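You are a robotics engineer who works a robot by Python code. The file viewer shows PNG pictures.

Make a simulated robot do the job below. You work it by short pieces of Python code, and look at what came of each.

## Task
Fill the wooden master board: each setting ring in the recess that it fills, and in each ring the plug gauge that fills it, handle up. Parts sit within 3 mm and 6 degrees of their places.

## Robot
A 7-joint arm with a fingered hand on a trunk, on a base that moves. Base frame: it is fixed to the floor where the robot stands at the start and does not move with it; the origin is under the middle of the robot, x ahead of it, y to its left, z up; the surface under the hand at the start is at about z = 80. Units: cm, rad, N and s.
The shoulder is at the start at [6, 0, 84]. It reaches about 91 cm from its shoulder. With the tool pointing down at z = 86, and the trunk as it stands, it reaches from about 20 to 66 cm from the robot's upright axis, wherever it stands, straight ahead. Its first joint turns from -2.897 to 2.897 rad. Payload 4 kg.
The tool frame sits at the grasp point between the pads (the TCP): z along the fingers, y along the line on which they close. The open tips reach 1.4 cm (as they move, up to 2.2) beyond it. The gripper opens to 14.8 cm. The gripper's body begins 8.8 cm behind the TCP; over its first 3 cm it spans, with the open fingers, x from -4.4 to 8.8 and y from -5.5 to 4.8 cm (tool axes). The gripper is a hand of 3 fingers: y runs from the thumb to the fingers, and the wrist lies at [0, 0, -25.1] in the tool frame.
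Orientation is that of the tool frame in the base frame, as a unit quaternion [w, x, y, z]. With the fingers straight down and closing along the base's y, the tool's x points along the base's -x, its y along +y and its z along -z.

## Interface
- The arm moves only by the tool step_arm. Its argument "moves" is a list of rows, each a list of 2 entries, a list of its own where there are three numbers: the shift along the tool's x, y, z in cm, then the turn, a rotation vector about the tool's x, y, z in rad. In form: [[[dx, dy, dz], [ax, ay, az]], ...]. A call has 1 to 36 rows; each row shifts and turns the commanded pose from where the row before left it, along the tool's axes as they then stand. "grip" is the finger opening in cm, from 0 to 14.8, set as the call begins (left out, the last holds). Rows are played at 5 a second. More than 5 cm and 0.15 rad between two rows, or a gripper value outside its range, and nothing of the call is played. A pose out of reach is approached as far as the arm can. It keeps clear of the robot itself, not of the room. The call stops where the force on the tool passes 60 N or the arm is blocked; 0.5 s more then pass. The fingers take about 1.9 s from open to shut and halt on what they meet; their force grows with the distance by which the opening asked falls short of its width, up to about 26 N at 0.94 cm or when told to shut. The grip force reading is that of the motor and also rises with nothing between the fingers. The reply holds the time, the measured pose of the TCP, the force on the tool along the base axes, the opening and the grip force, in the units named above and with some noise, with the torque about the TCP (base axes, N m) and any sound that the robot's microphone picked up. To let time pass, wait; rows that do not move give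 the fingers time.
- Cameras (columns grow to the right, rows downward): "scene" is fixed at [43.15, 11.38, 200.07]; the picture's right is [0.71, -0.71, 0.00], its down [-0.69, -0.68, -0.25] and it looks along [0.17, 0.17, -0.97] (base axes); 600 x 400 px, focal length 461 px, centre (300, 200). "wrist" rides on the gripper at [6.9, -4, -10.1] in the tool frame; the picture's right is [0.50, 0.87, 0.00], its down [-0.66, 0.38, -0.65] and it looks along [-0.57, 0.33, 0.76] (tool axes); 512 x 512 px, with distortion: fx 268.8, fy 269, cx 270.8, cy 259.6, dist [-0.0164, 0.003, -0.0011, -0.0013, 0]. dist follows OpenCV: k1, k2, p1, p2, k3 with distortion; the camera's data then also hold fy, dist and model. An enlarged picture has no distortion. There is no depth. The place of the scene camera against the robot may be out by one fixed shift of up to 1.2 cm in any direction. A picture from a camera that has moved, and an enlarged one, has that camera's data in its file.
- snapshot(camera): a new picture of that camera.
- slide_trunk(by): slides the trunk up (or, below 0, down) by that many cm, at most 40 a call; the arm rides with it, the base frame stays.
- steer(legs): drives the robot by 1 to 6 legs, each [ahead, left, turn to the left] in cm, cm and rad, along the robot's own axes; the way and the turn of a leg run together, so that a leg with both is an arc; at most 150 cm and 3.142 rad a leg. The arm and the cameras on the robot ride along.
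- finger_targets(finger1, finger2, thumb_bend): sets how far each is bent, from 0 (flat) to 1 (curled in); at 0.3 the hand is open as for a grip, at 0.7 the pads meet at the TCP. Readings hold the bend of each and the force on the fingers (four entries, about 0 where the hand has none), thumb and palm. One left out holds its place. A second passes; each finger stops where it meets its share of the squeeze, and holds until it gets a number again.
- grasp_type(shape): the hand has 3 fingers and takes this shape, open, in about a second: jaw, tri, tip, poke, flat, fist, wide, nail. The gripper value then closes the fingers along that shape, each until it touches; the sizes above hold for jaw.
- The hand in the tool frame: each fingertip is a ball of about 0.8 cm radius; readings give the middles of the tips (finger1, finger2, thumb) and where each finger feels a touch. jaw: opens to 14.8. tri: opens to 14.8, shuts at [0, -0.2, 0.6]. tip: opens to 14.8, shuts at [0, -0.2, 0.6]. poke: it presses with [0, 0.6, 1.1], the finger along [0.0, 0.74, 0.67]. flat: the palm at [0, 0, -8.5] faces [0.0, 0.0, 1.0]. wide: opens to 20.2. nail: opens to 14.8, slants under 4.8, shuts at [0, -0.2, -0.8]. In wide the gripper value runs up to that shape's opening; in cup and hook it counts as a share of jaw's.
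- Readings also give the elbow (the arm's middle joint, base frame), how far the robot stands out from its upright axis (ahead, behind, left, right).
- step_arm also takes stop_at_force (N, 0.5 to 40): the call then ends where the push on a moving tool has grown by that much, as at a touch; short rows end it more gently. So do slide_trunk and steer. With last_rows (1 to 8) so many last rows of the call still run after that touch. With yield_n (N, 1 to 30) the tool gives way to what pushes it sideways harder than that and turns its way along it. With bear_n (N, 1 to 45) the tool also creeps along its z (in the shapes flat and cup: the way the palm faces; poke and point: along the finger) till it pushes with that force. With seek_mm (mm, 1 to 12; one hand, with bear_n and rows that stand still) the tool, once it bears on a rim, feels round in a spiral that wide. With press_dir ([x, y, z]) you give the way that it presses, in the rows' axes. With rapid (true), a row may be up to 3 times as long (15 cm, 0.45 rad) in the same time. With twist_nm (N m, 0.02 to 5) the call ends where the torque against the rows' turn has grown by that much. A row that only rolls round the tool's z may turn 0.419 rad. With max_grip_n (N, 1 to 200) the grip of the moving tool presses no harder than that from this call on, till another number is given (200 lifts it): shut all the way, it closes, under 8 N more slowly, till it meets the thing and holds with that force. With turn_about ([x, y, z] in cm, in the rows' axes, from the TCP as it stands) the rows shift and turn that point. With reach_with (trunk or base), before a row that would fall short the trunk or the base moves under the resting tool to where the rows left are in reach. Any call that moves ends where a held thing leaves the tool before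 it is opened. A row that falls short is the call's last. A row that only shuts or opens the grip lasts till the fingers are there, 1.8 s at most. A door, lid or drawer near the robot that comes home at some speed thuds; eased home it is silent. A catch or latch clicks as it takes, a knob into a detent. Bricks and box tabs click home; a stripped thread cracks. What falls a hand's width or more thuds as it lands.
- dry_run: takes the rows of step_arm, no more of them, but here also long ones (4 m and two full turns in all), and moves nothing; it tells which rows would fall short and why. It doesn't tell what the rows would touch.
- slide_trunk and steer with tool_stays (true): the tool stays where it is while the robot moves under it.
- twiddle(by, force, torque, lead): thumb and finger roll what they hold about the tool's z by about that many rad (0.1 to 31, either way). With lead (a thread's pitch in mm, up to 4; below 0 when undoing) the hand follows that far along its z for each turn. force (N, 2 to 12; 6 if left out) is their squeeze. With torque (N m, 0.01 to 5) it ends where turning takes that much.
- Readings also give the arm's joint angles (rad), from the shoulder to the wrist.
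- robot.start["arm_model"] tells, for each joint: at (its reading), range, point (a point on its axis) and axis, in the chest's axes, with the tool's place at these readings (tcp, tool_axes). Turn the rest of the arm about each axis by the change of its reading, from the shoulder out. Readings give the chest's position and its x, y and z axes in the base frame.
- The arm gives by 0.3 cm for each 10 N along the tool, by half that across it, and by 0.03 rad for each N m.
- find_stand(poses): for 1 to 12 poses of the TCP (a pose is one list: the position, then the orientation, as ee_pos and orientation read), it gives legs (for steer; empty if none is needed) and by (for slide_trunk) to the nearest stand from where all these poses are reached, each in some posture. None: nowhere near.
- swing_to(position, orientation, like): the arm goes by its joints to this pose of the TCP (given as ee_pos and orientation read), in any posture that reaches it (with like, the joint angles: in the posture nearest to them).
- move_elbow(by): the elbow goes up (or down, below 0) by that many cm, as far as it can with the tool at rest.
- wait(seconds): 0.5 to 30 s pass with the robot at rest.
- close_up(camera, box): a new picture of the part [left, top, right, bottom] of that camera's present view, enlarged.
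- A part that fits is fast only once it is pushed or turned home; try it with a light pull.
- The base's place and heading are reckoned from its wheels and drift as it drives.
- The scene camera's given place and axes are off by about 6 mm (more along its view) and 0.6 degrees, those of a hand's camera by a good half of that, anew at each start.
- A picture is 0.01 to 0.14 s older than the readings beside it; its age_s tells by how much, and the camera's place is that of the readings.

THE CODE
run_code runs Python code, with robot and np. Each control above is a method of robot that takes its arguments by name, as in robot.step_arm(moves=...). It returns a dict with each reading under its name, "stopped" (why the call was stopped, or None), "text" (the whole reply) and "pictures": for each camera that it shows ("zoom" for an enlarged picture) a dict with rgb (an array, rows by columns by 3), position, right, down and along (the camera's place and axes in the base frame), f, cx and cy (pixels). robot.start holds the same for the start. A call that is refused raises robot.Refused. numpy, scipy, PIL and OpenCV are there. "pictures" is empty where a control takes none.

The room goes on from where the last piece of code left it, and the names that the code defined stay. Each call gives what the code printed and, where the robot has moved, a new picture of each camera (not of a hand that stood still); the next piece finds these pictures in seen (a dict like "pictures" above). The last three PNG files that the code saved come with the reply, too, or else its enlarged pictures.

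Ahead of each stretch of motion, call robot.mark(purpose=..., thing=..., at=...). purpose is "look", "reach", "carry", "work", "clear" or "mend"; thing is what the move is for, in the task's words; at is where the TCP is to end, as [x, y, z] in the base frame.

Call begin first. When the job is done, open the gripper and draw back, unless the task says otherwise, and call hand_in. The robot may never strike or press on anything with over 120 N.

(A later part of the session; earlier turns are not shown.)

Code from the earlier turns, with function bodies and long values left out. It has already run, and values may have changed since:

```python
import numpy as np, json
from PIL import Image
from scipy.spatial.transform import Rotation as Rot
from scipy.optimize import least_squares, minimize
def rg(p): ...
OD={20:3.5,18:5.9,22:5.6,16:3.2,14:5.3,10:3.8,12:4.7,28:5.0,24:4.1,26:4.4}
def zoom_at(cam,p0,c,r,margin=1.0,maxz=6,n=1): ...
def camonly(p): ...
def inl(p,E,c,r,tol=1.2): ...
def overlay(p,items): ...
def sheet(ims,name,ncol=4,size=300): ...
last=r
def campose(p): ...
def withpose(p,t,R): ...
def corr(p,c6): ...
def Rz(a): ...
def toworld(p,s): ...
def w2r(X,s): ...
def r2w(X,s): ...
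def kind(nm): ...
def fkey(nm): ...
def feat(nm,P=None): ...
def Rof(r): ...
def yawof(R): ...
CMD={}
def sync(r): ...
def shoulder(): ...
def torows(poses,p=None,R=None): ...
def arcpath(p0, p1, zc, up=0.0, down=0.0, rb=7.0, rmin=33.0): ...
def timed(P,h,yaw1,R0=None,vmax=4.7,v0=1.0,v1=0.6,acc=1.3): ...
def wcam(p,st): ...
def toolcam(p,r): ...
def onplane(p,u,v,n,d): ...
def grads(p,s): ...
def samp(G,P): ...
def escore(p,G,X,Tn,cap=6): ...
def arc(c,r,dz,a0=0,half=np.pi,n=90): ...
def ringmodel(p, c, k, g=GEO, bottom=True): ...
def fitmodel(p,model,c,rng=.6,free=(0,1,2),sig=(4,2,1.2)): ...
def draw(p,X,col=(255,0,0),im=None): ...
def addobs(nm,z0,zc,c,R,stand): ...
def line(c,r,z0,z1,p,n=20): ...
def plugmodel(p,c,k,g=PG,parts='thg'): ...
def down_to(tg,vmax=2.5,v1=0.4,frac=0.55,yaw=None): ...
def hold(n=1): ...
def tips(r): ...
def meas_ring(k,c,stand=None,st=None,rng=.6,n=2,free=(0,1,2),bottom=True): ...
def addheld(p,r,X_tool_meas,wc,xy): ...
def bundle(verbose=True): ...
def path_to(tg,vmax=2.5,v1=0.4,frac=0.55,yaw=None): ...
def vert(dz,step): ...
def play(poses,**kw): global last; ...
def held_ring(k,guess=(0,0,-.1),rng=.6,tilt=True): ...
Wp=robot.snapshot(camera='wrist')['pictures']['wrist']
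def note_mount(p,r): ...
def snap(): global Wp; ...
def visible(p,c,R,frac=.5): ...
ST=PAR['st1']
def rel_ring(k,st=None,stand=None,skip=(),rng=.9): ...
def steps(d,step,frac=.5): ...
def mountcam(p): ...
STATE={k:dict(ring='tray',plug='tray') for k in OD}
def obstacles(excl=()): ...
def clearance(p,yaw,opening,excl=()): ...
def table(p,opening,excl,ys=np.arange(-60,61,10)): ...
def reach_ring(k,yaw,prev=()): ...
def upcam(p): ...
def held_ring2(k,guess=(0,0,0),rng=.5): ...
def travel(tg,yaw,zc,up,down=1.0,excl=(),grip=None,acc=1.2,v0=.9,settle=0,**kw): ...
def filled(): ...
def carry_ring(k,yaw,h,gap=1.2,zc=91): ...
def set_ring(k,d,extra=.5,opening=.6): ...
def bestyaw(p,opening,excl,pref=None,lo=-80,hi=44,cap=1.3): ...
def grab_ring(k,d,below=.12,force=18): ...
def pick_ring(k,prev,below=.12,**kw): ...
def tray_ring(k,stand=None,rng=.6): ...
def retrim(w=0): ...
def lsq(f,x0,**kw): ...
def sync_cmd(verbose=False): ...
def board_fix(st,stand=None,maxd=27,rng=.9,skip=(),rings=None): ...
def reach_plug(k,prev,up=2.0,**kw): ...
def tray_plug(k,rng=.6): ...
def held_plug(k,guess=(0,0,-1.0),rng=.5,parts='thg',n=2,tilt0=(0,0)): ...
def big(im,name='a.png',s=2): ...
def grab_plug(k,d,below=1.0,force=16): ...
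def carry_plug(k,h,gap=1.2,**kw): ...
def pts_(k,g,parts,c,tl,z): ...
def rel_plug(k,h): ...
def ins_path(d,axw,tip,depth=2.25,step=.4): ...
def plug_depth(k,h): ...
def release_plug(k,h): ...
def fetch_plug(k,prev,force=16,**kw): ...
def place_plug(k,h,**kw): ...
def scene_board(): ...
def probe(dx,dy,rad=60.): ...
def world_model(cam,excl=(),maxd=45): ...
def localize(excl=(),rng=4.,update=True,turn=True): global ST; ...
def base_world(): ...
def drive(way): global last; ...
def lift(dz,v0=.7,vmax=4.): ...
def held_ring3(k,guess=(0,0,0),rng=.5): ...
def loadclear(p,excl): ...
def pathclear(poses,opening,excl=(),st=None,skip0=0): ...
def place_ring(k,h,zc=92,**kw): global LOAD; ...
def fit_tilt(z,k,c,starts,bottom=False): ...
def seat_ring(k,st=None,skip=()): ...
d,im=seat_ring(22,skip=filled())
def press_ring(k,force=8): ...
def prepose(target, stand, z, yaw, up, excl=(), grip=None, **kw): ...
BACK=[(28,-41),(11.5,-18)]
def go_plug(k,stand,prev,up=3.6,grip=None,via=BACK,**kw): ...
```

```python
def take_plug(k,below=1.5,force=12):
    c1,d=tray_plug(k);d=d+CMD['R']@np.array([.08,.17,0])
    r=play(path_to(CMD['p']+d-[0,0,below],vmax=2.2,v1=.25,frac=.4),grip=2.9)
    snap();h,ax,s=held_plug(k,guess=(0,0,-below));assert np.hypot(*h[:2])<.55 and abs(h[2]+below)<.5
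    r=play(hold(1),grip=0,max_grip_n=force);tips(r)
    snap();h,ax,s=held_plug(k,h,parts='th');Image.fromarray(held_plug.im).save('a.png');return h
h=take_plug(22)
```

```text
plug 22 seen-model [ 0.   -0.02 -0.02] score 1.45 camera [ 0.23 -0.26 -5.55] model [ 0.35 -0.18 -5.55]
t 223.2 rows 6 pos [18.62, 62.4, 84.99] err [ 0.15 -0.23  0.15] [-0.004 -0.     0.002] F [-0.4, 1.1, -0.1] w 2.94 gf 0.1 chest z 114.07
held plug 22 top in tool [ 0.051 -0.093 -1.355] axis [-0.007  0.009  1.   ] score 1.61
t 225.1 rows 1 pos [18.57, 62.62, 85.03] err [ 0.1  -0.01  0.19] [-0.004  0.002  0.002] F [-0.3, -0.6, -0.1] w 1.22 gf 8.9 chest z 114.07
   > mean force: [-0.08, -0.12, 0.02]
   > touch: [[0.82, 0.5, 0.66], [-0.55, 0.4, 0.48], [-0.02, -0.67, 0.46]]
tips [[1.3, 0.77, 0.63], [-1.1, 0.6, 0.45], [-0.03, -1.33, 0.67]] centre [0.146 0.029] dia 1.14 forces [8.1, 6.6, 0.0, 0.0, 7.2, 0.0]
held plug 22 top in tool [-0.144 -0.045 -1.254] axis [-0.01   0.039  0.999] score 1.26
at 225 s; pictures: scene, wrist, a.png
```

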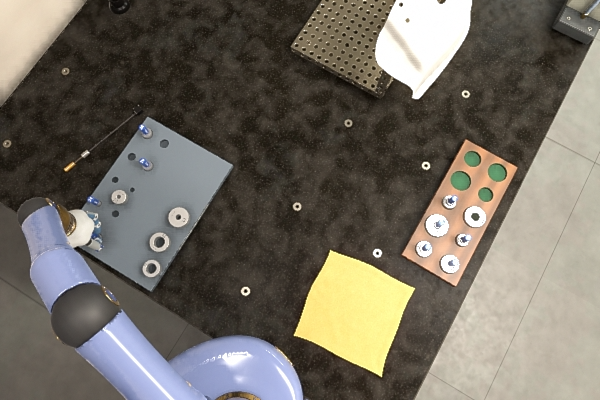

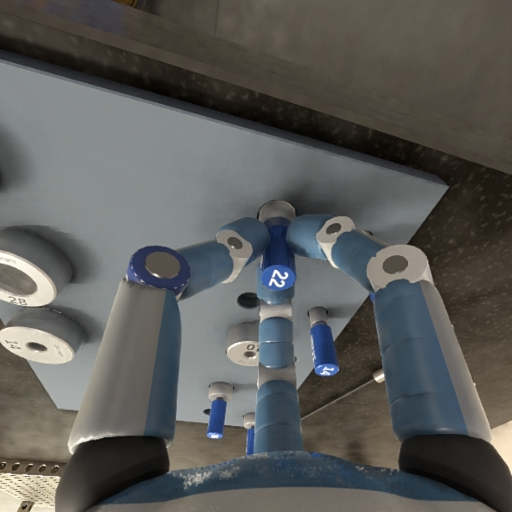

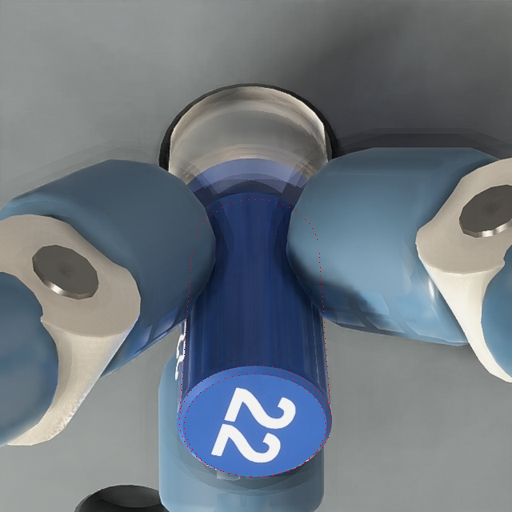

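```python
k=22;c=feat('rec%d'%k)[0];stand=(44,-42.5)
robot.mark(purpose='carry',thing='plug gauge %d'%k,at=[float(v) for v in w2r(np.r_[c[:2],86.],ST)])
LOAD=(k/20,6+h[2]);r=prepose(c,stand,94.5,0,5.5,excl=[('plug',k)],acc=.9,v0=.6);LOAD=None;tips(r)
snap();h,ax,s=held_plug(k,h,parts='thb');h_0=h.copy();assert not r['stopped']
for w in [(11.5,-18),(28,-41),stand]:
    r=drive([w]);tips(r);snap();h,ax,s=held_plug(k,h,parts='thb')
    if r['stopped'] or h[2]-h_0[2]>.7 or s<.9: print('HALT');break
else:
    localize(excl=[('plug',k)]);Image.fromarray(localize.im).save('a.png')
```

```text
path clearance ((2.17, 'plug10'), 0) | every row is in reach
t 228.8 rows 16 pos [59.35, 43.99, 94.54] err [0.11 0.01 0.04] [0. 0. 0.] F [0.7, 0.2, 0.2] w 1.22 gf 12.3 chest z 114.13
   > touch: [[0.87, 0.38, 0.59], [-0.53, 0.3, 0.5], [0.1, -0.83, 0.61]]
tips [[1.3, 0.77, 0.63], [-0.94, 0.66, 0.52], [-0.03, -1.33, 0.67]] centre [ 0.216 -0.015] dia 1.08 forces [12.2, 7.7, 0.1, 0.1, 12.9, 0.1]
held plug 22 top in tool [ 0.172 -0.265 -0.76 ] axis [-0.027  0.015  1.   ] score 1.42
legs [[0.8, -22.4, 0.0]] took 2.0 stopped None odo base [ 11.3 -17.7] -0.009 tcp [60.06, 21.99, 94.62] w 1.28 gf 12.3 F [0.0, -1.0, -0.8]
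   > touch: [[0.9, 0.36, 0.53], [-0.5, 0.19, 0.55], [0.06, -0.84, 0.43]]
cmd sync [-0.05 -0.03 -0.19] [ 0.0023  0.0004 -0.0004]
tips [[1.25, 0.76, 0.49], [-0.97, 0.58, 0.47], [-0.07, -1.44, 0.48]] centre [ 0.203 -0.108] dia 1.12 forces [11.7, 7.0, 0.1, 0.0, 12.9, 0.0]
held plug 22 top in tool [ 0.114 -0.254 -0.74 ] axis [-0.009  0.004  1.   ] score 1.46
legs [[17.0, -23.1, 0.0]] took 2.6 stopped None odo base [ 28.5 -39.9] -0.015 tcp [77.43, 0.09, 94.52] w 1.24 gf 12.4 F [0.7, -0.5, -1.1]
   > touch: [[0.86, 0.34, 0.48], [-0.46, 0.21, 0.48], [0.07, -0.92, 0.58]]
cmd sync [-0.1  -0.09 -0.08] [ 0.0023  0.0004 -0.0003]
tips [[1.25, 0.76, 0.49], [-0.97, 0.58, 0.47], [0.04, -1.33, 0.6]] centre [ 0.196 -0.025] dia 1.03 forces [11.4, 5.8, 0.1, 0.1, 13.3, 0.0]
held plug 22 top in tool [ 0.079 -0.259 -0.727] axis [0.    0.007 1.   ] score 1.36
legs [[15.5, -2.4, 0.0]] took 1.8 stopped None odo base [ 43.7 -42. ] -0.015 tcp [92.86, -2.23, 94.36] w 1.24 gf 11.8 F [0.2, -0.1, -1.2]
   > touch: [[0.84, 0.35, 0.54], [-0.45, 0.19, 0.42], [0.07, -0.82, 0.65]]
cmd sync [ 0.05 -0.14  0.06] [ 0.0023  0.0006 -0.0013]
tips [[1.25, 0.76, 0.49], [-0.97, 0.58, 0.47], [0.04, -1.33, 0.6]] centre [ 0.196 -0.025] dia 1.03 forces [11.3, 5.5, 0.0, 0.0, 13.4, 0.0]
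held plug 22 top in tool [ 0.072 -0.264 -0.728] axis [0.001 0.009 1.   ] score 1.47
localize shift [-0.678  0.786  0.001 -0.144] score 1221 others [587, 444, 397] n 1101
ST [ 1.247 -1.252 -0.013] base in world [ 44.4 -42.8] heading -0.016
at 235 s; pictures: scene, wrist, a.png
```

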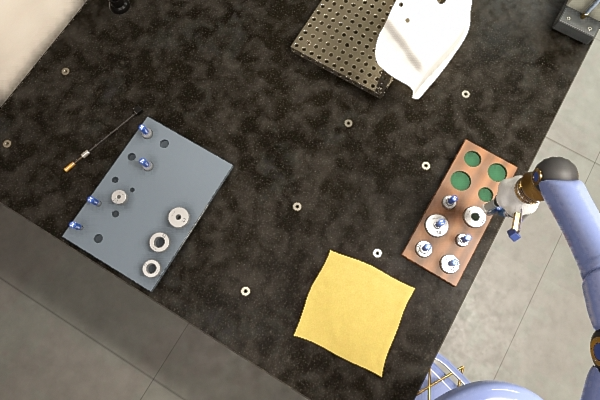

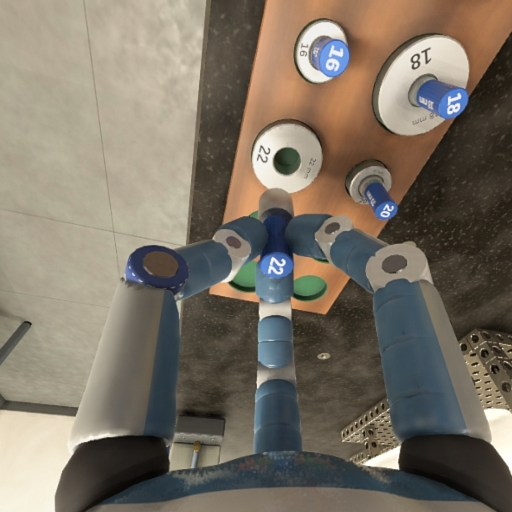

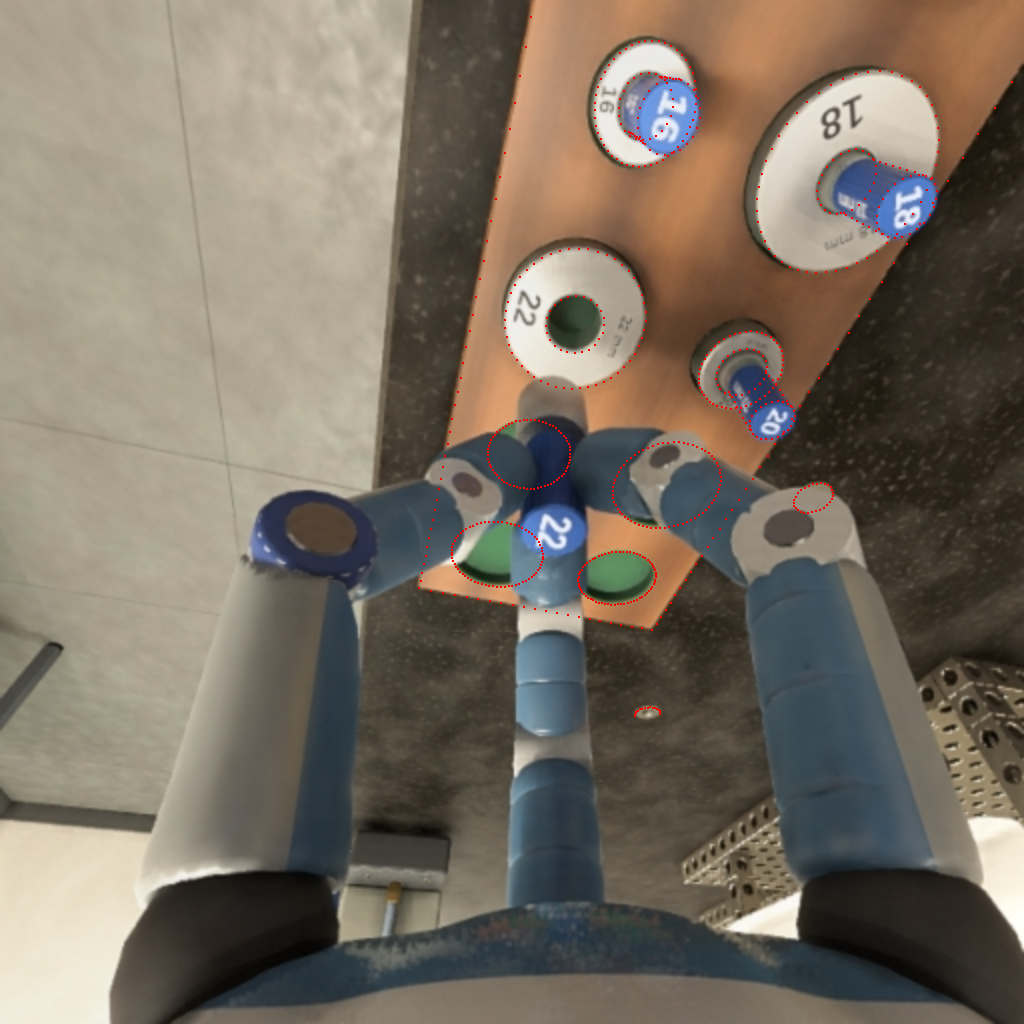

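```python
def finish_plug(k,h,gap=1.3):
    c=w2r(feat('rec%d'%k)[0],ST);snap();h,ax,s=held_plug(k,h,parts='thb');o=CMD['R']@(h+ax*6)
    ps=path_to(np.array([c[0]-o[0],c[1]-o[1],c[2]+1.09+gap-o[2]]),vmax=2.2,v1=.25,frac=.6);ps+=[ps[-1]]
    print(pathclear(ps,1.3,[('plug',k),('ring',k)]));r=play(ps);assert not r['stopped']
    d,axw,h,tip=rel_plug(k,h);big(np.hstack(rel_plug.ims),'b.png',s=1.2)
    assert np.hypot(*d[:2])<.6 and -2<d[2]<-.6 and np.hypot(*axw[:2])<.09
    z_0=CMD['p'][2];r=play(ins_path(d,axw,tip),stop_at_force=5);dep=z_0-CMD['p'][2]+d[2];print('depth',round(dep,2))
    if dep>1.75: release_plug(k,h)
    else: print('NOT DOWN')
    return h
h=finish_plug(22,h)
```

```text
held plug 22 top in tool [ 0.075 -0.268 -0.736] axis [0.   0.01 1.  ] score 1.47
((4.8, 'plug20'), 4)
t 236.5 rows 6 pos [92.28, -1.2, 89.92] err [0.12 0.31 0.12] [ 0.    -0.002  0.001] F [0.1, -0.7, -0.7] w 1.22 gf 12.1 chest z 114.14
   > touch: [[0.88, 0.33, 0.5], [-0.54, 0.18, 0.49], [0.04, -0.93, 0.55]]
held plug 22 top in tool [ 0.055 -0.258 -0.716] axis [0.013 0.003 1.   ] score 1.51
ring seen-model [-0.03  0.02 -0.12] score 1.49 need (tip to ring top) [-0.045 -0.189 -1.424] plug axis [-0.011  0.005 -1.   ]
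t 239.3 rows 10 pos [92.22, -1.44, 86.52] err [0.1  0.26 0.  ] [ 0.    -0.002  0.001] F [-1.0, 0.5, 1.9] w 1.21 gf 11.7 chest z 114.14
   > touch: [[0.87, 0.28, 0.6], [-0.48, 0.19, 0.41], [0.13, -0.89, 0.44]]
   > stopped in row 10: the force on the tool changed by as much as was asked; the commanded pose now lies on the row's line, as far along as the tool got
depth 1.86
t 240.7 rows 1 pos [92.25, -1.42, 86.48] err [ 0.13  0.28 -0.04] [ 0.    -0.002  0.001] F [-0.2, 0.1, -0.4] w 2.85 gf 0.0 chest z 114.14
   > mean force: [-0.22, 0.05, 0.58]
held plug 22 top in tool [ 0.167 -0.271 -0.754] axis [-0.004  0.005  1.   ] score 2.05
plug top minus ring top [0.033 0.003 3.977] axis [ 0.008  0.007 -1.   ] ring score 1.21 ring seen-model [-0.02 -0.02 -0.07]
at 241 s; pictures: scene, wrist, b.png, a.png
```

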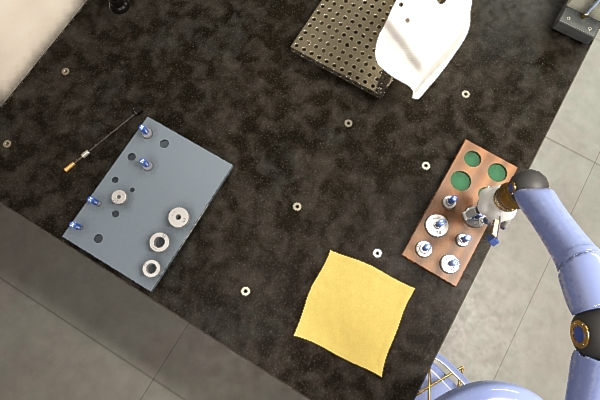

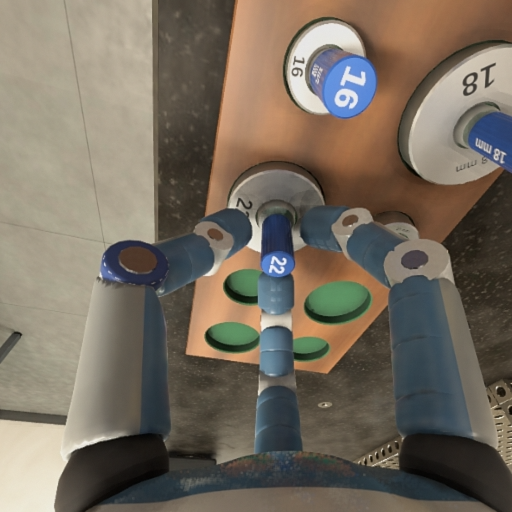

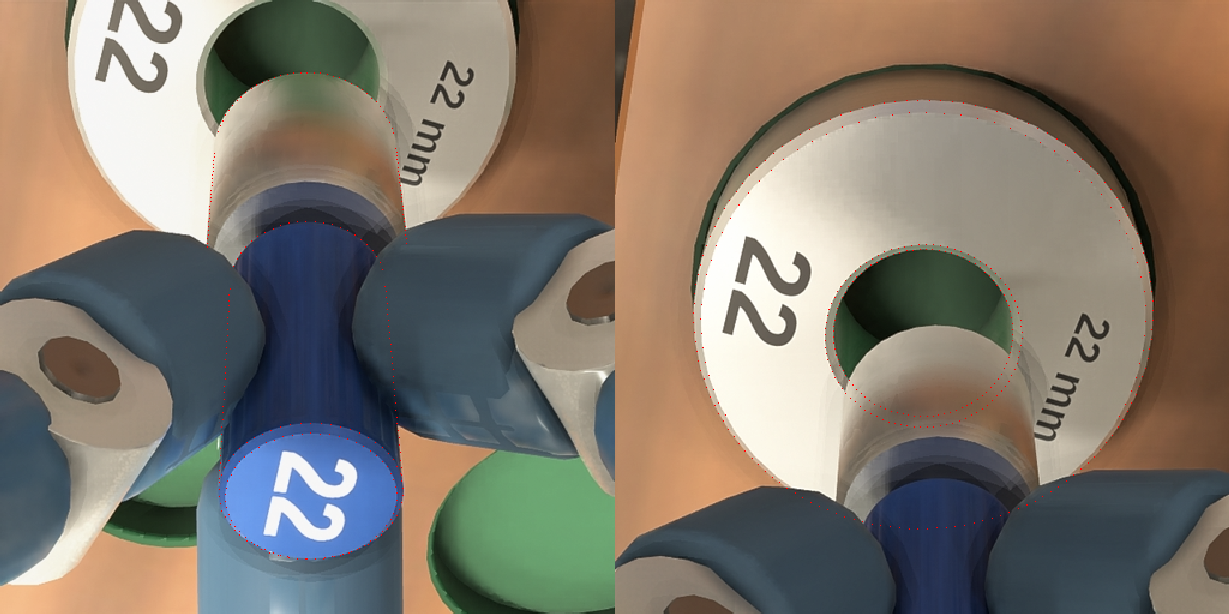

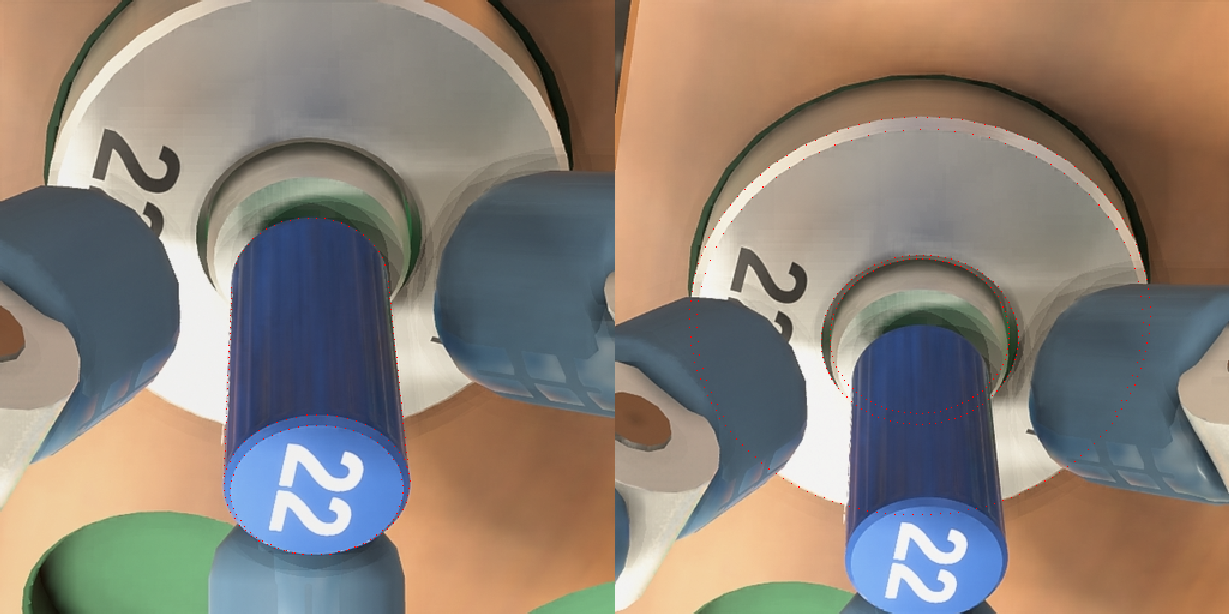

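```python
def go_ring(k,stand,prev,up=3.6,grip=None,via=BACK,z=91.5,**kw):
    y=bestyaw(np.r_[feat('ring%d'%k)[0][:2],83.3],OD[k]+1.1,[('ring',k)],hi=60,**kw);c=feat('ring%d'%k)[0]
    robot.mark(purpose='reach',thing='setting ring %d'%k,at=[float(v) for v in w2r(np.r_[c[:2],83.3],ST)])
    r=prepose(c,stand,z,y,up,excl=prev,grip=grip);assert not r['stopped']
    r=drive(list(via)+[stand]);assert not r['stopped']
    localize();Image.fromarray(localize.im).save('a.png')
go_ring(10,(11.5,7.5),[('plug',22)],grip=4.9,z=92)
```

```text
yaw 30 (1.33, 'plug14')
cmd sync [-0.    0.13 -0.14] [-0.      0.0003 -0.    ]
path clearance ((2.27, 'ring22'), 0) | every row is in reach
t 243.5 rows 12 pos [62.5, 17.54, 91.89] err [ 0.03  0.07 -0.11] [ 0.002 -0.006 -0.002] F [-0.4, -0.1, -0.8] w 4.87 gf 0.0 chest z 114.14
legs [[-16.4, 1.5, 0.0], [-16.9, 22.7, 0.0], [-0.4, 25.5, 0.0]] took 6.5 stopped None odo base [11.7  7.4] -0.011 tcp [29.25, 67.07, 91.95] w 4.87 gf 0.0 F [0.8, -0.6, 0.0]
cmd sync [-0.11  0.04  0.  ] [0.0005 0.0014 0.0001]
localize shift [ 0.205 -0.805  0.003 -0.11 ] score 987 others [247, 244, 232] n 799
ST [ 0.914 -0.551 -0.017] base in world [11.3  8.3] heading -0.015
at 250 s; pictures: scene, wrist, a.png
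```

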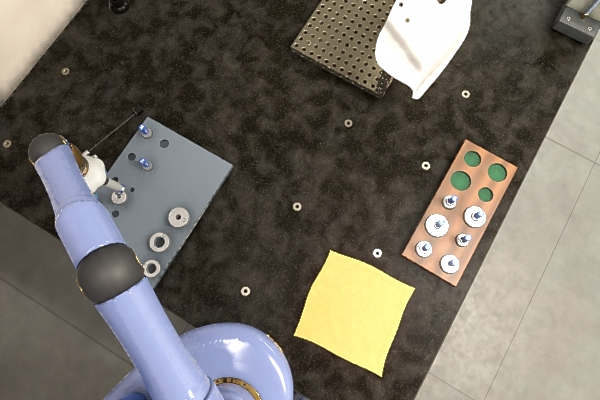

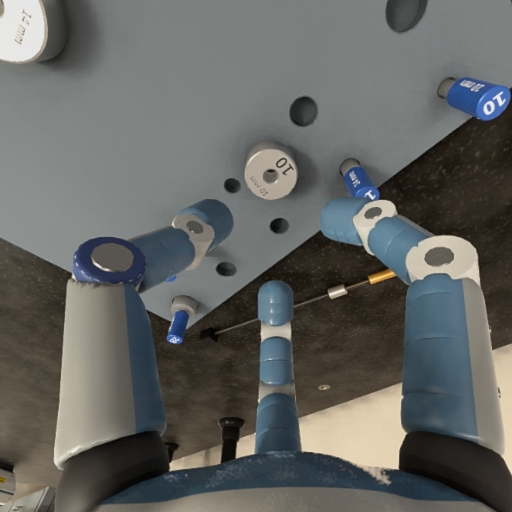

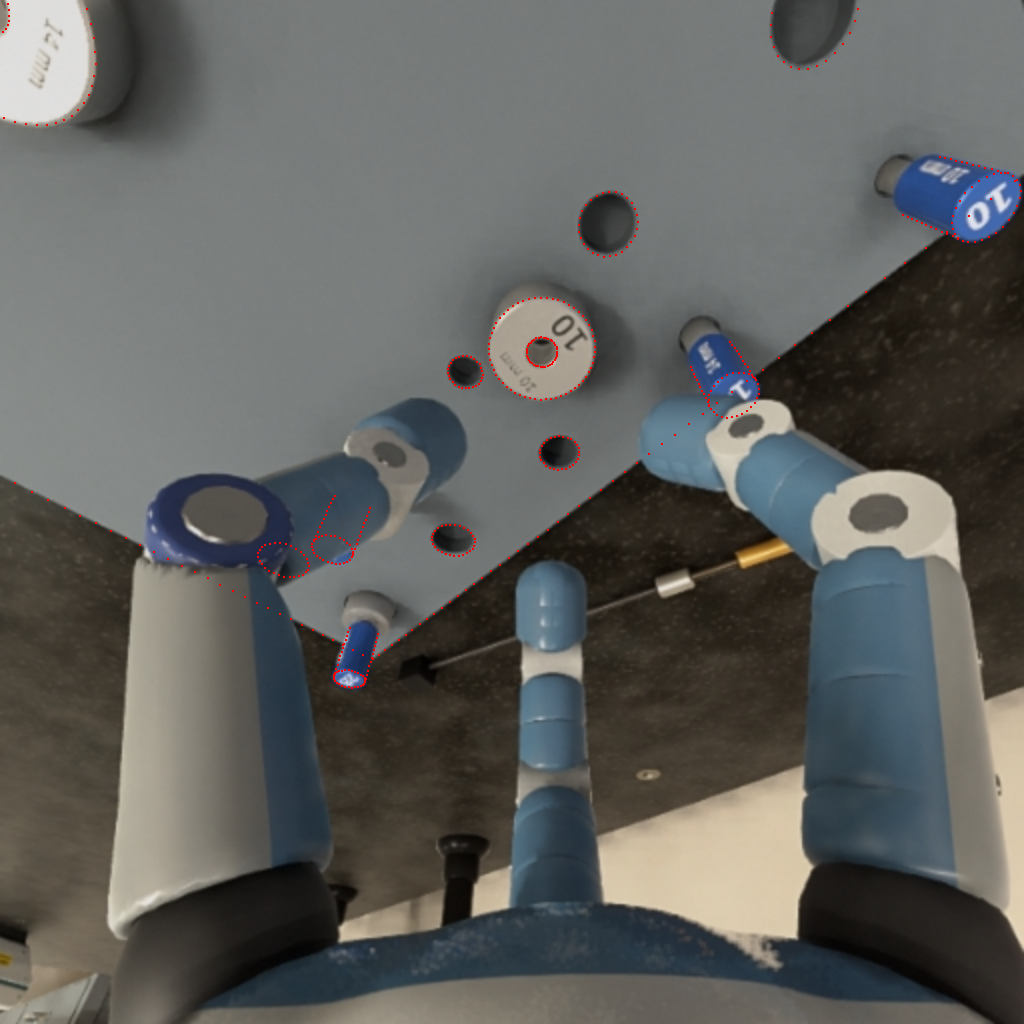

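```python
def take_ring(k,below=.15,force=22):
    c1,d=tray_ring(k);d=d+CMD['R']@np.array([.06,.12,0])
    ps=path_to(CMD['p']+d-[0,0,below],vmax=2.2,v1=.2,frac=.4);print(pathclear(ps,OD[k]+1.1,[('ring',k)]))
    r=play(ps,grip=OD[k]+1.1)
    snap();h=held_ring2(k);print('before closing',h.round(2));assert abs(h[2]+below)<.45 and np.hypot(*h[:2])<.55
    c_=float(np.clip(-(h[2]+below-.06),-.4,.4))
    ps=hold(1) if abs(c_)<.12 else [(CMD['p']+[0,0,c_*.75],CMD['R'].copy())]*4
    r=play(ps,grip=max(OD[k]-2.2,0),max_grip_n=force);tips(r)
    snap();h,ax,s=held_ring3(k);Image.fromarray(held_ring3.im).save('a.png');return h
h=take_ring(10)
```

```text
ring 10 seen-model [-0.    0.02 -0.08] score 1.63 camera [ 0.12 -0.63 -8.48] model [ 0.03 -0.65 -8.41]
((1.24, 'plug14'), 6)
t 251.7 rows 7 pos [29.26, 66.59, 83.29] err [ 0.15  0.05 -0.07] [ 0.  0. -0.] F [-0.5, 0.1, -0.5] w 4.87 gf 0.0 chest z 114.06
before closing [-0.12 -0.19 -0.2 ]
t 252.7 rows 1 pos [29.24, 66.57, 83.24] err [ 0.13  0.03 -0.12] [ 0.  0. -0.] F [0.4, 0.1, 0.1] w 3.36 gf 22.4 chest z 114.06
   > mean force: [-0.1, -0.22, 0.24]
   > touch: [[1.48, 0.95, 0.51], [-1.73, 1.02, 0.54], [-0.13, -1.87, 0.48]]
tips [[2.04, 1.18, 0.47], [-2.08, 1.21, 0.49], [-0.04, -2.41, 0.56]] centre [-0.029 -0.019] dia 3.18 forces [18.8, 18.6, 0.1, 0.1, 18.9, 0.0]
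held ring 10 top in tool [-0.165 -0.172 -0.293] axis [0.012 0.017 1.   ] score 1.56 tips under top [0.81, 0.78, 0.82]
at 253 s; pictures: scene, wrist, a.png
```

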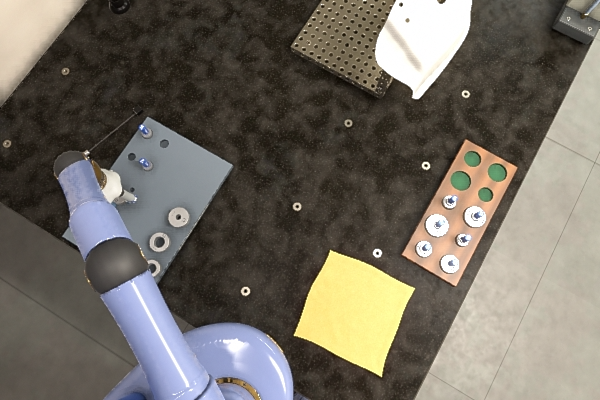

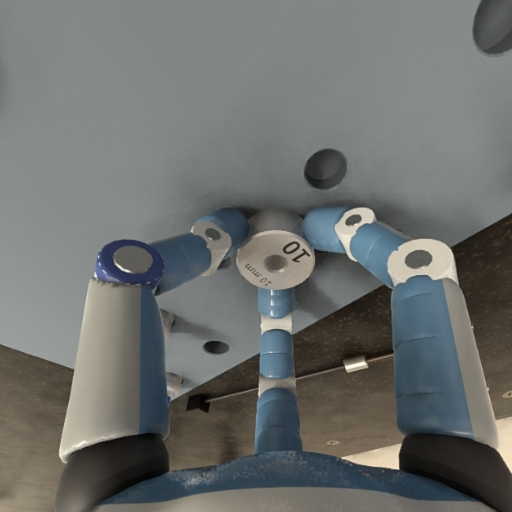

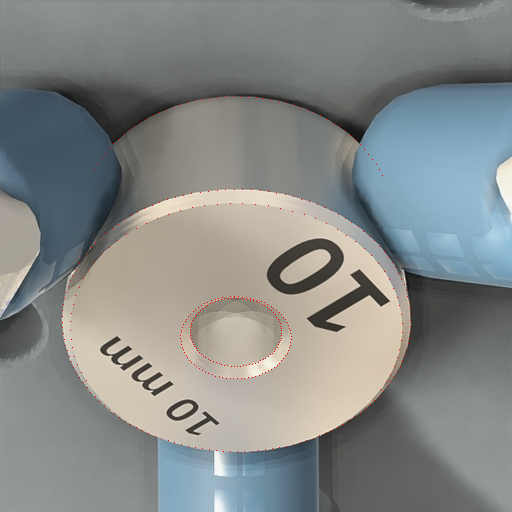

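```python
def haul_ring(k,h,stand,way=((11.5,-18),(28,-41)),**kw):
    global LOAD
    y=bestyaw(np.r_[feat('rec%d'%k)[0][:2],83.7],OD[k]+.6,[('ring',k)],**kw);c=feat('rec%d'%k)[0]
    robot.mark(purpose='carry',thing='setting ring %d'%k,at=[float(v) for v in w2r(np.r_[c[:2],83.7],ST)])
    LOAD=(OD[k]/2,2+h[2]);r=prepose(c,stand,91.5,y,3.,excl=[('ring',k)],acc=.6,v0=.5);LOAD=None;tips(r);assert not r['stopped']
    snap();h,ax,s=held_ring3(k,h);assert h[2]<.15
    for w in list(way)+[stand]:
        r=drive([w]);tips(r);snap();h,ax,s=held_ring3(k,h)
        assert not r['stopped'] and h[2]<.2 and s>1
    localize(excl=[('ring',k)]);Image.fromarray(localize.im).save('a.png');return h
h=haul_ring(10,h,(50.5,-42.3),pref=10)
```

```text
yaw 4 (1.3, 'ring22')
path clearance ((1.32, 'plug14'), 0) | every row is in reach
t 256.5 rows 16 pos [59.56, 49.6, 91.57] err [0.12 0.14 0.07] [ 0.    -0.004  0.003] F [-0.1, 0.1, -1.4] w 3.38 gf 21.8 chest z 114.06
   > touch: [[1.36, 0.92, 0.5], [-1.84, 0.84, 0.47], [-0.12, -1.86, 0.47]]
tips [[1.79, 1.12, 0.48], [-2.25, 1.16, 0.46], [0.05, -2.37, 0.59]] centre [-0.242 -0.046] dia 3.08 forces [16.2, 21.7, 0.1, 0.0, 22.5, 0.0]
held ring 10 top in tool [-0.318 -0.246 -0.186] axis [0.018 0.018 1.   ] score 1.9 tips under top [0.73, 0.64, 0.74]
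legs [[0.6, -26.3, 0.0]] took 2.0 stopped None odo base [ 11.7 -17.6] -0.009 tcp [60.02, 24.07, 91.59] w 3.36 gf 22.3 F [0.3, -0.2, -1.7]
   > touch: [[1.39, 0.82, 0.52], [-1.85, 0.84, 0.49], [-0.16, -1.9, 0.58]]
cmd sync [ 0.03 -0.04 -0.06] [ 0.0029 -0.0009 -0.0001]
tips [[1.79, 1.12, 0.48], [-2.25, 1.16, 0.46], [0.05, -2.37, 0.59]] centre [-0.242 -0.046] dia 3.08 forces [15.1, 21.1, 0.0, 0.1, 22.8, 0.0]
held ring 10 top in tool [-0.301 -0.252 -0.167] axis [0.004 0.005 1.   ] score 1.84 tips under top [0.66, 0.63, 0.75]
legs [[16.5, -23.2, 0.0]] took 2.3 stopped None odo base [ 28.3 -40.5] -0.007 tcp [76.49, 1.8, 91.59] w 3.39 gf 21.9 F [-0.6, -0.6, -2.2]
   > touch: [[1.51, 0.75, 0.5], [-1.74, 0.92, 0.47], [-0.06, -1.89, 0.49]]
cmd sync [ 0.03 -0.12 -0.05] [ 0.0029  0.0004 -0.0004]
tips [[1.85, 0.99, 0.42], [-2.08, 1.24, 0.53], [-0.01, -2.38, 0.53]] centre [-0.191 -0.082] dia 3.01 forces [14.9, 20.9, 0.1, 0.0, 23.5, 0.0]
held ring 10 top in tool [-0.261 -0.246 -0.176] axis [-0.001  0.005  1.   ] score 1.91 tips under top [0.6, 0.71, 0.69]
legs [[22.2, -1.7, 0.0]] took 2.3 stopped None odo base [ 49.8 -42.3] -0.006 tcp [98.27, 0.42, 91.59] w 3.38 gf 21.4 F [0.4, 0.2, -1.4]
   > touch: [[1.53, 0.7, 0.38], [-1.82, 0.88, 0.43], [-0.14, -1.93, 0.57]]
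cmd sync [-0.07 -0.08 -0.07] [ 0.0009 -0.0013  0.0005]
tips [[1.93, 1.07, 0.51], [-2.08, 1.24, 0.53], [-0.01, -2.38, 0.53]] centre [-0.126 -0.044] dia 3.08 forces [13.2, 21.3, 0.0, 0.0, 23.6, 0.0]
held ring 10 top in tool [-0.236 -0.236 -0.163] axis [-0.015 -0.005  1.   ] score 1.78 tips under top [0.63, 0.71, 0.7]
localize shift [-0.317  0.845  0.001  0.   ] score 1025 others [351, 300, 283] n 913
ST [ 1.275 -1.341 -0.018] base in world [ 50.1 -43.1] heading -0.007
at 263 s; pictures: scene, wrist, a.png
```

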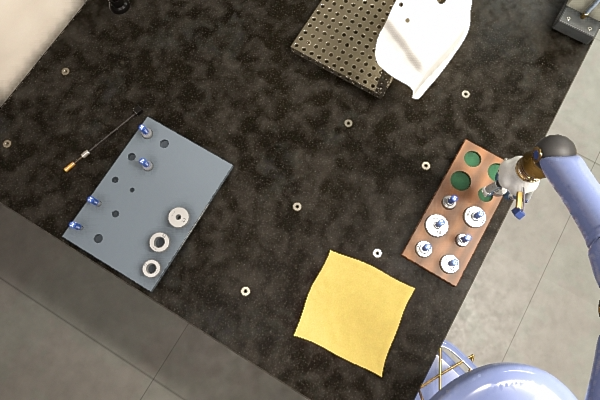

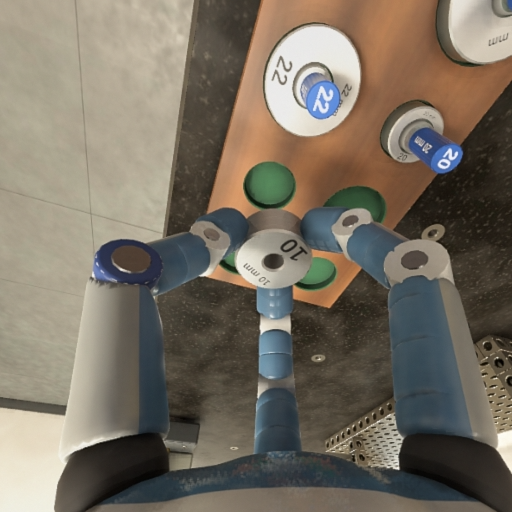

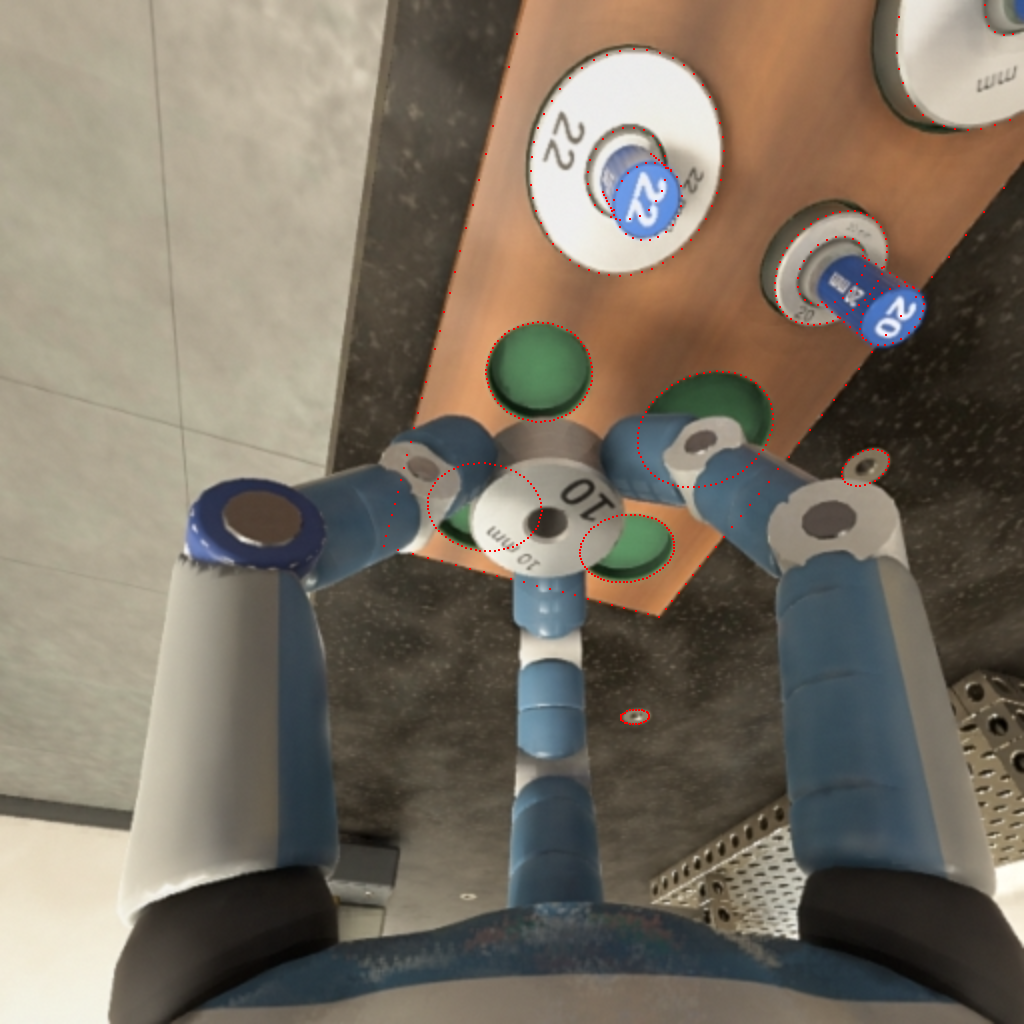

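```python
def set_ring(k,d,extra=.6,opening=.6):
    r=play(steps([d[0],d[1],d[2]-extra],.22,frac=.45),stop_at_force=5)
    d=rel_ring(k,skip=filled())
    if np.hypot(d[0],d[1])<.15 and 0<d[2]<.2 and np.hypot(d[0],d[1])>.04:
        r=play(steps([d[0],d[1],-.3],.1,frac=.4),stop_at_force=6);d=rel_ring(k,skip=filled())
    ok=np.hypot(d[0],d[1])<.1 and d[2]>.1
    if not ok:
        print('NOT IN');sheet(rel_ring.ims,'a.png',5,300);return d
    robot.mark(purpose='clear',thing='setting ring %d'%k,at=[float(v) for v in CMD['p']])
    r=play(hold(1),grip=OD[k]+opening)
    d,im=seat_ring(k,skip=filled());Image.fromarray(im).save('a.png')
    if d[2]<1.2: STATE[k]['ring']='board'
    else: print('NOT SEATED')
    return d
def finish_ring(k,h,gap=1.2):
    global LOAD
    c=w2r(feat('rec%d'%k)[0],ST);o=CMD['R']@h
    ps=path_to(np.array([c[0]-o[0],c[1]-o[1],c[2]+gap+2+h[2]]),vmax=2.2,v1=.25,frac=.5);ps+=[ps[-1]]
    LOAD=(OD[k]/2,2+h[2]);cl=pathclear(ps,OD[k],[('ring',k)]);LOAD=None;print(cl);assert cl[0][0]>.3
    r=play(ps);assert not r['stopped']
    d=rel_ring(k,skip=filled());sheet(rel_ring.ims,'b.png',5,250);assert np.hypot(d[0],d[1])<.8;return set_ring(k,d)
d=finish_ring(10,h)
```

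```text
((1.83, 'ring22'), 5)
t 265.0 rows 7 pos [98.96, 0.68, 85.33] err [0.01 0.1  0.15] [-0.002  0.002 -0.001] F [1.1, 0.1, -2.3] w 3.43 gf 22.1 chest z 114.0
   > touch: [[1.52, 0.8, 0.52], [-1.8, 0.83, 0.59], [-0.1, -1.97, 0.45]]
board [-0.039  0.107  0.058  0.001  0.003  0.002] pts {14: 63, 10: 44, 28: 73, 26: 120} med res 0.0045 rings {20: [-0.02, -0.08, 0.02], 22: [0.04, 0.03, 0.05]}
ring 10 score 1.79 ring-tcp [ 0.29 -0.15  0.22] need (bottom to rim) [-0.083 -0.055 -1.353]
t 267.5 rows 9 pos [98.77, 0.67, 83.58] err [-0.09  0.14  0.  ] [-0.002  0.004 -0.001] F [0.0, 0.0, -0.9] w 3.46 gf 21.5 chest z 114.0
   > touch: [[1.48, 0.79, 0.6], [-1.84, 0.84, 0.49], [-0.11, -1.99, 0.6]]
   > stopped in row 9: the force on the tool changed by as much as was asked; the commanded pose now lies on the row's line, as far along as the tool got
board [-0.052 -0.006 -0.049  0.001  0.002  0.001] pts {14: 45, 10: 1, 28: 82, 26: 120} med res 0.0045 rings {20: [-0.02, -0.15, 0.08], 22: [0.05, 0.01, 0.04]}
ring 10 score 1.79 ring-tcp [ 0.32 -0.27  0.21] need (bottom to rim) [ 0.066 -0.043  0.307]
t 269.0 rows 1 pos [98.73, 0.63, 83.59] err [-0.13  0.1   0.01] [-0.     0.004 -0.003] F [0.4, -0.4, 1.1] w 4.29 gf 0.2 chest z 114.0
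   > mean force: [0.29, 0.1, 0.79]
   > touch: [[2.12, 1.53, 1.58], -, -]
board [-0.058  0.    -0.044  0.001  0.002  0.001] pts {14: 51, 28: 83, 26: 120} med res 0.0047 rings {20: [-0.02, -0.11, 0.03], 22: [0.05, 0.01, 0.04]}
ring 10 top centre minus recess centre [-0.023  0.013  1.077] normal [0.001 0.001 1.   ] score 2.03
at 269 s; pictures: scene, wrist, b.png, a.png
```

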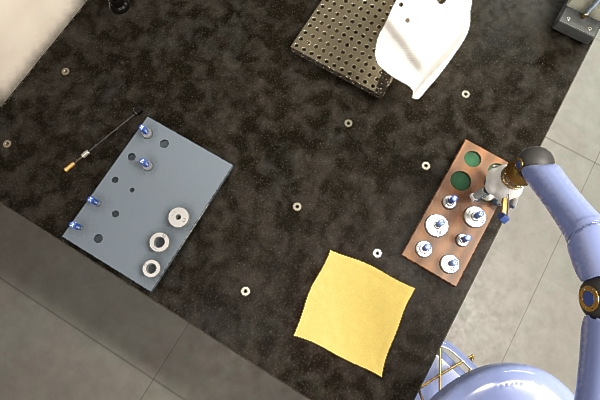

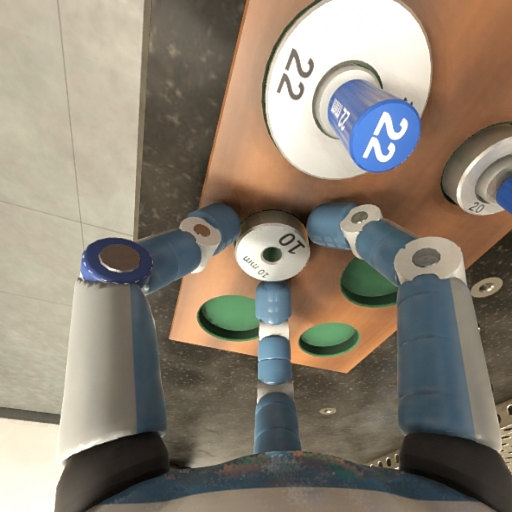

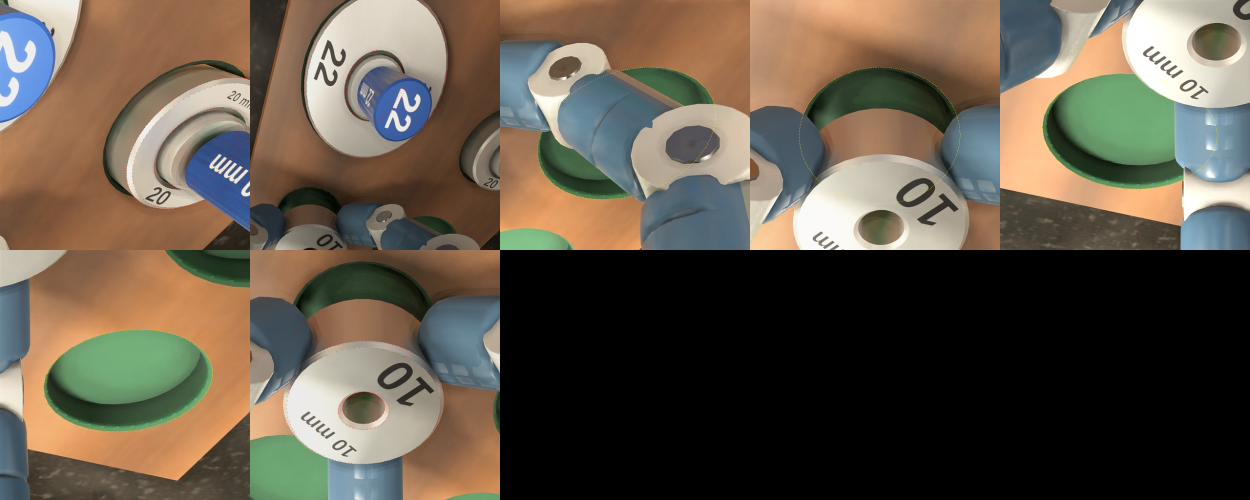

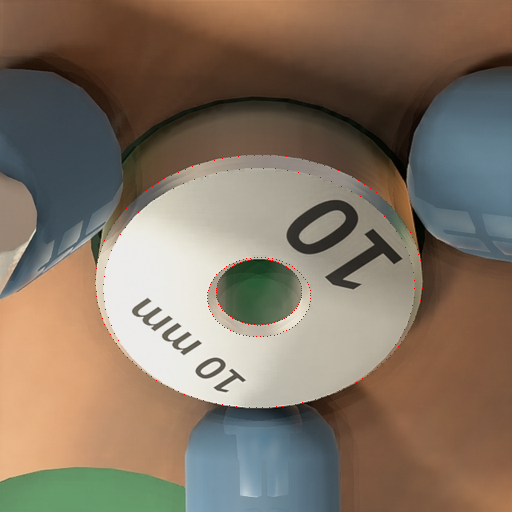

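```python
go_ring(14,(11.5,-4),[('ring',10)],up=4.5,z=92)
h=take_ring(14,below=.2,force=25)
```

```text
yaw 4 (1.42, 'ring28')
path clearance ((1.3, 'ring22'), 0) | every row is in reach
t 271.5 rows 11 pos [75.86, 13.98, 92.13] err [0.13 0.16 0.13] [-0.002 -0.002  0.004] F [0.0, 0.8, 0.0] w 4.51 gf 0.0 chest z 114.0
legs [[-22.1, 1.9, 0.0], [-16.7, 22.9, 0.0], [-0.1, 14.0, 0.0]] took 5.9 stopped None odo base [12.2 -4.6] -0.011 tcp [37.32, 51.33, 92.03] w 4.51 gf 0.1 F [0.2, -0.1, -0.2]
cmd sync [ 0.    0.05 -0.03] [0.0021 0.0008 0.0014]
localize shift [-0.249 -0.855  0.005 -0.204] score 884 others [251, 241, 220] n 788
ST [ 1.418 -0.6   -0.023] base in world [12.2 -3.6] heading -0.016
ring 14 seen-model [-0.01 -0.01 -0.14] score 1.79 camera [-1.08 -0.16 -8.57] model [-1.09 -0.03 -8.49]
((1.43, 'ring28'), 6)
t 279.0 rows 7 pos [36.13, 51.42, 83.44] err [-0.04  0.07  0.14] [-0.002 -0.002 -0.001] F [-0.4, -0.1, 0.0] w 6.45 gf 0.1 chest z 114.04
before closing [-0.07 -0.19 -0.06]
t 280.1 rows 1 pos [36.12, 51.36, 83.43] err [-0.05  0.01  0.13] [-0.002 -0.002 -0.001] F [-0.8, 0.0, -0.3] w 4.78 gf 24.7 chest z 114.04
   > mean force: [-0.17, -0.55, 0.47]
   > touch: [[2.26, 1.4, 0.51], [-2.31, 1.42, 0.56], [-0.01, -2.6, 0.45]]
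tips [[2.63, 1.46, 0.5], [-2.81, 1.51, 0.43], [-0.02, -3.0, 0.56]] centre [-0.103  0.067] dia 4.54 forces [21.4, 20.7, 0.1, 0.1, 21.9, 0.0]
held ring 14 top in tool [-0.073 -0.125 -0.136] axis [-0.     0.004  1.   ] score 1.57 tips under top [0.64, 0.57, 0.68]
at 280 s; pictures: scene, wrist, a.png
```

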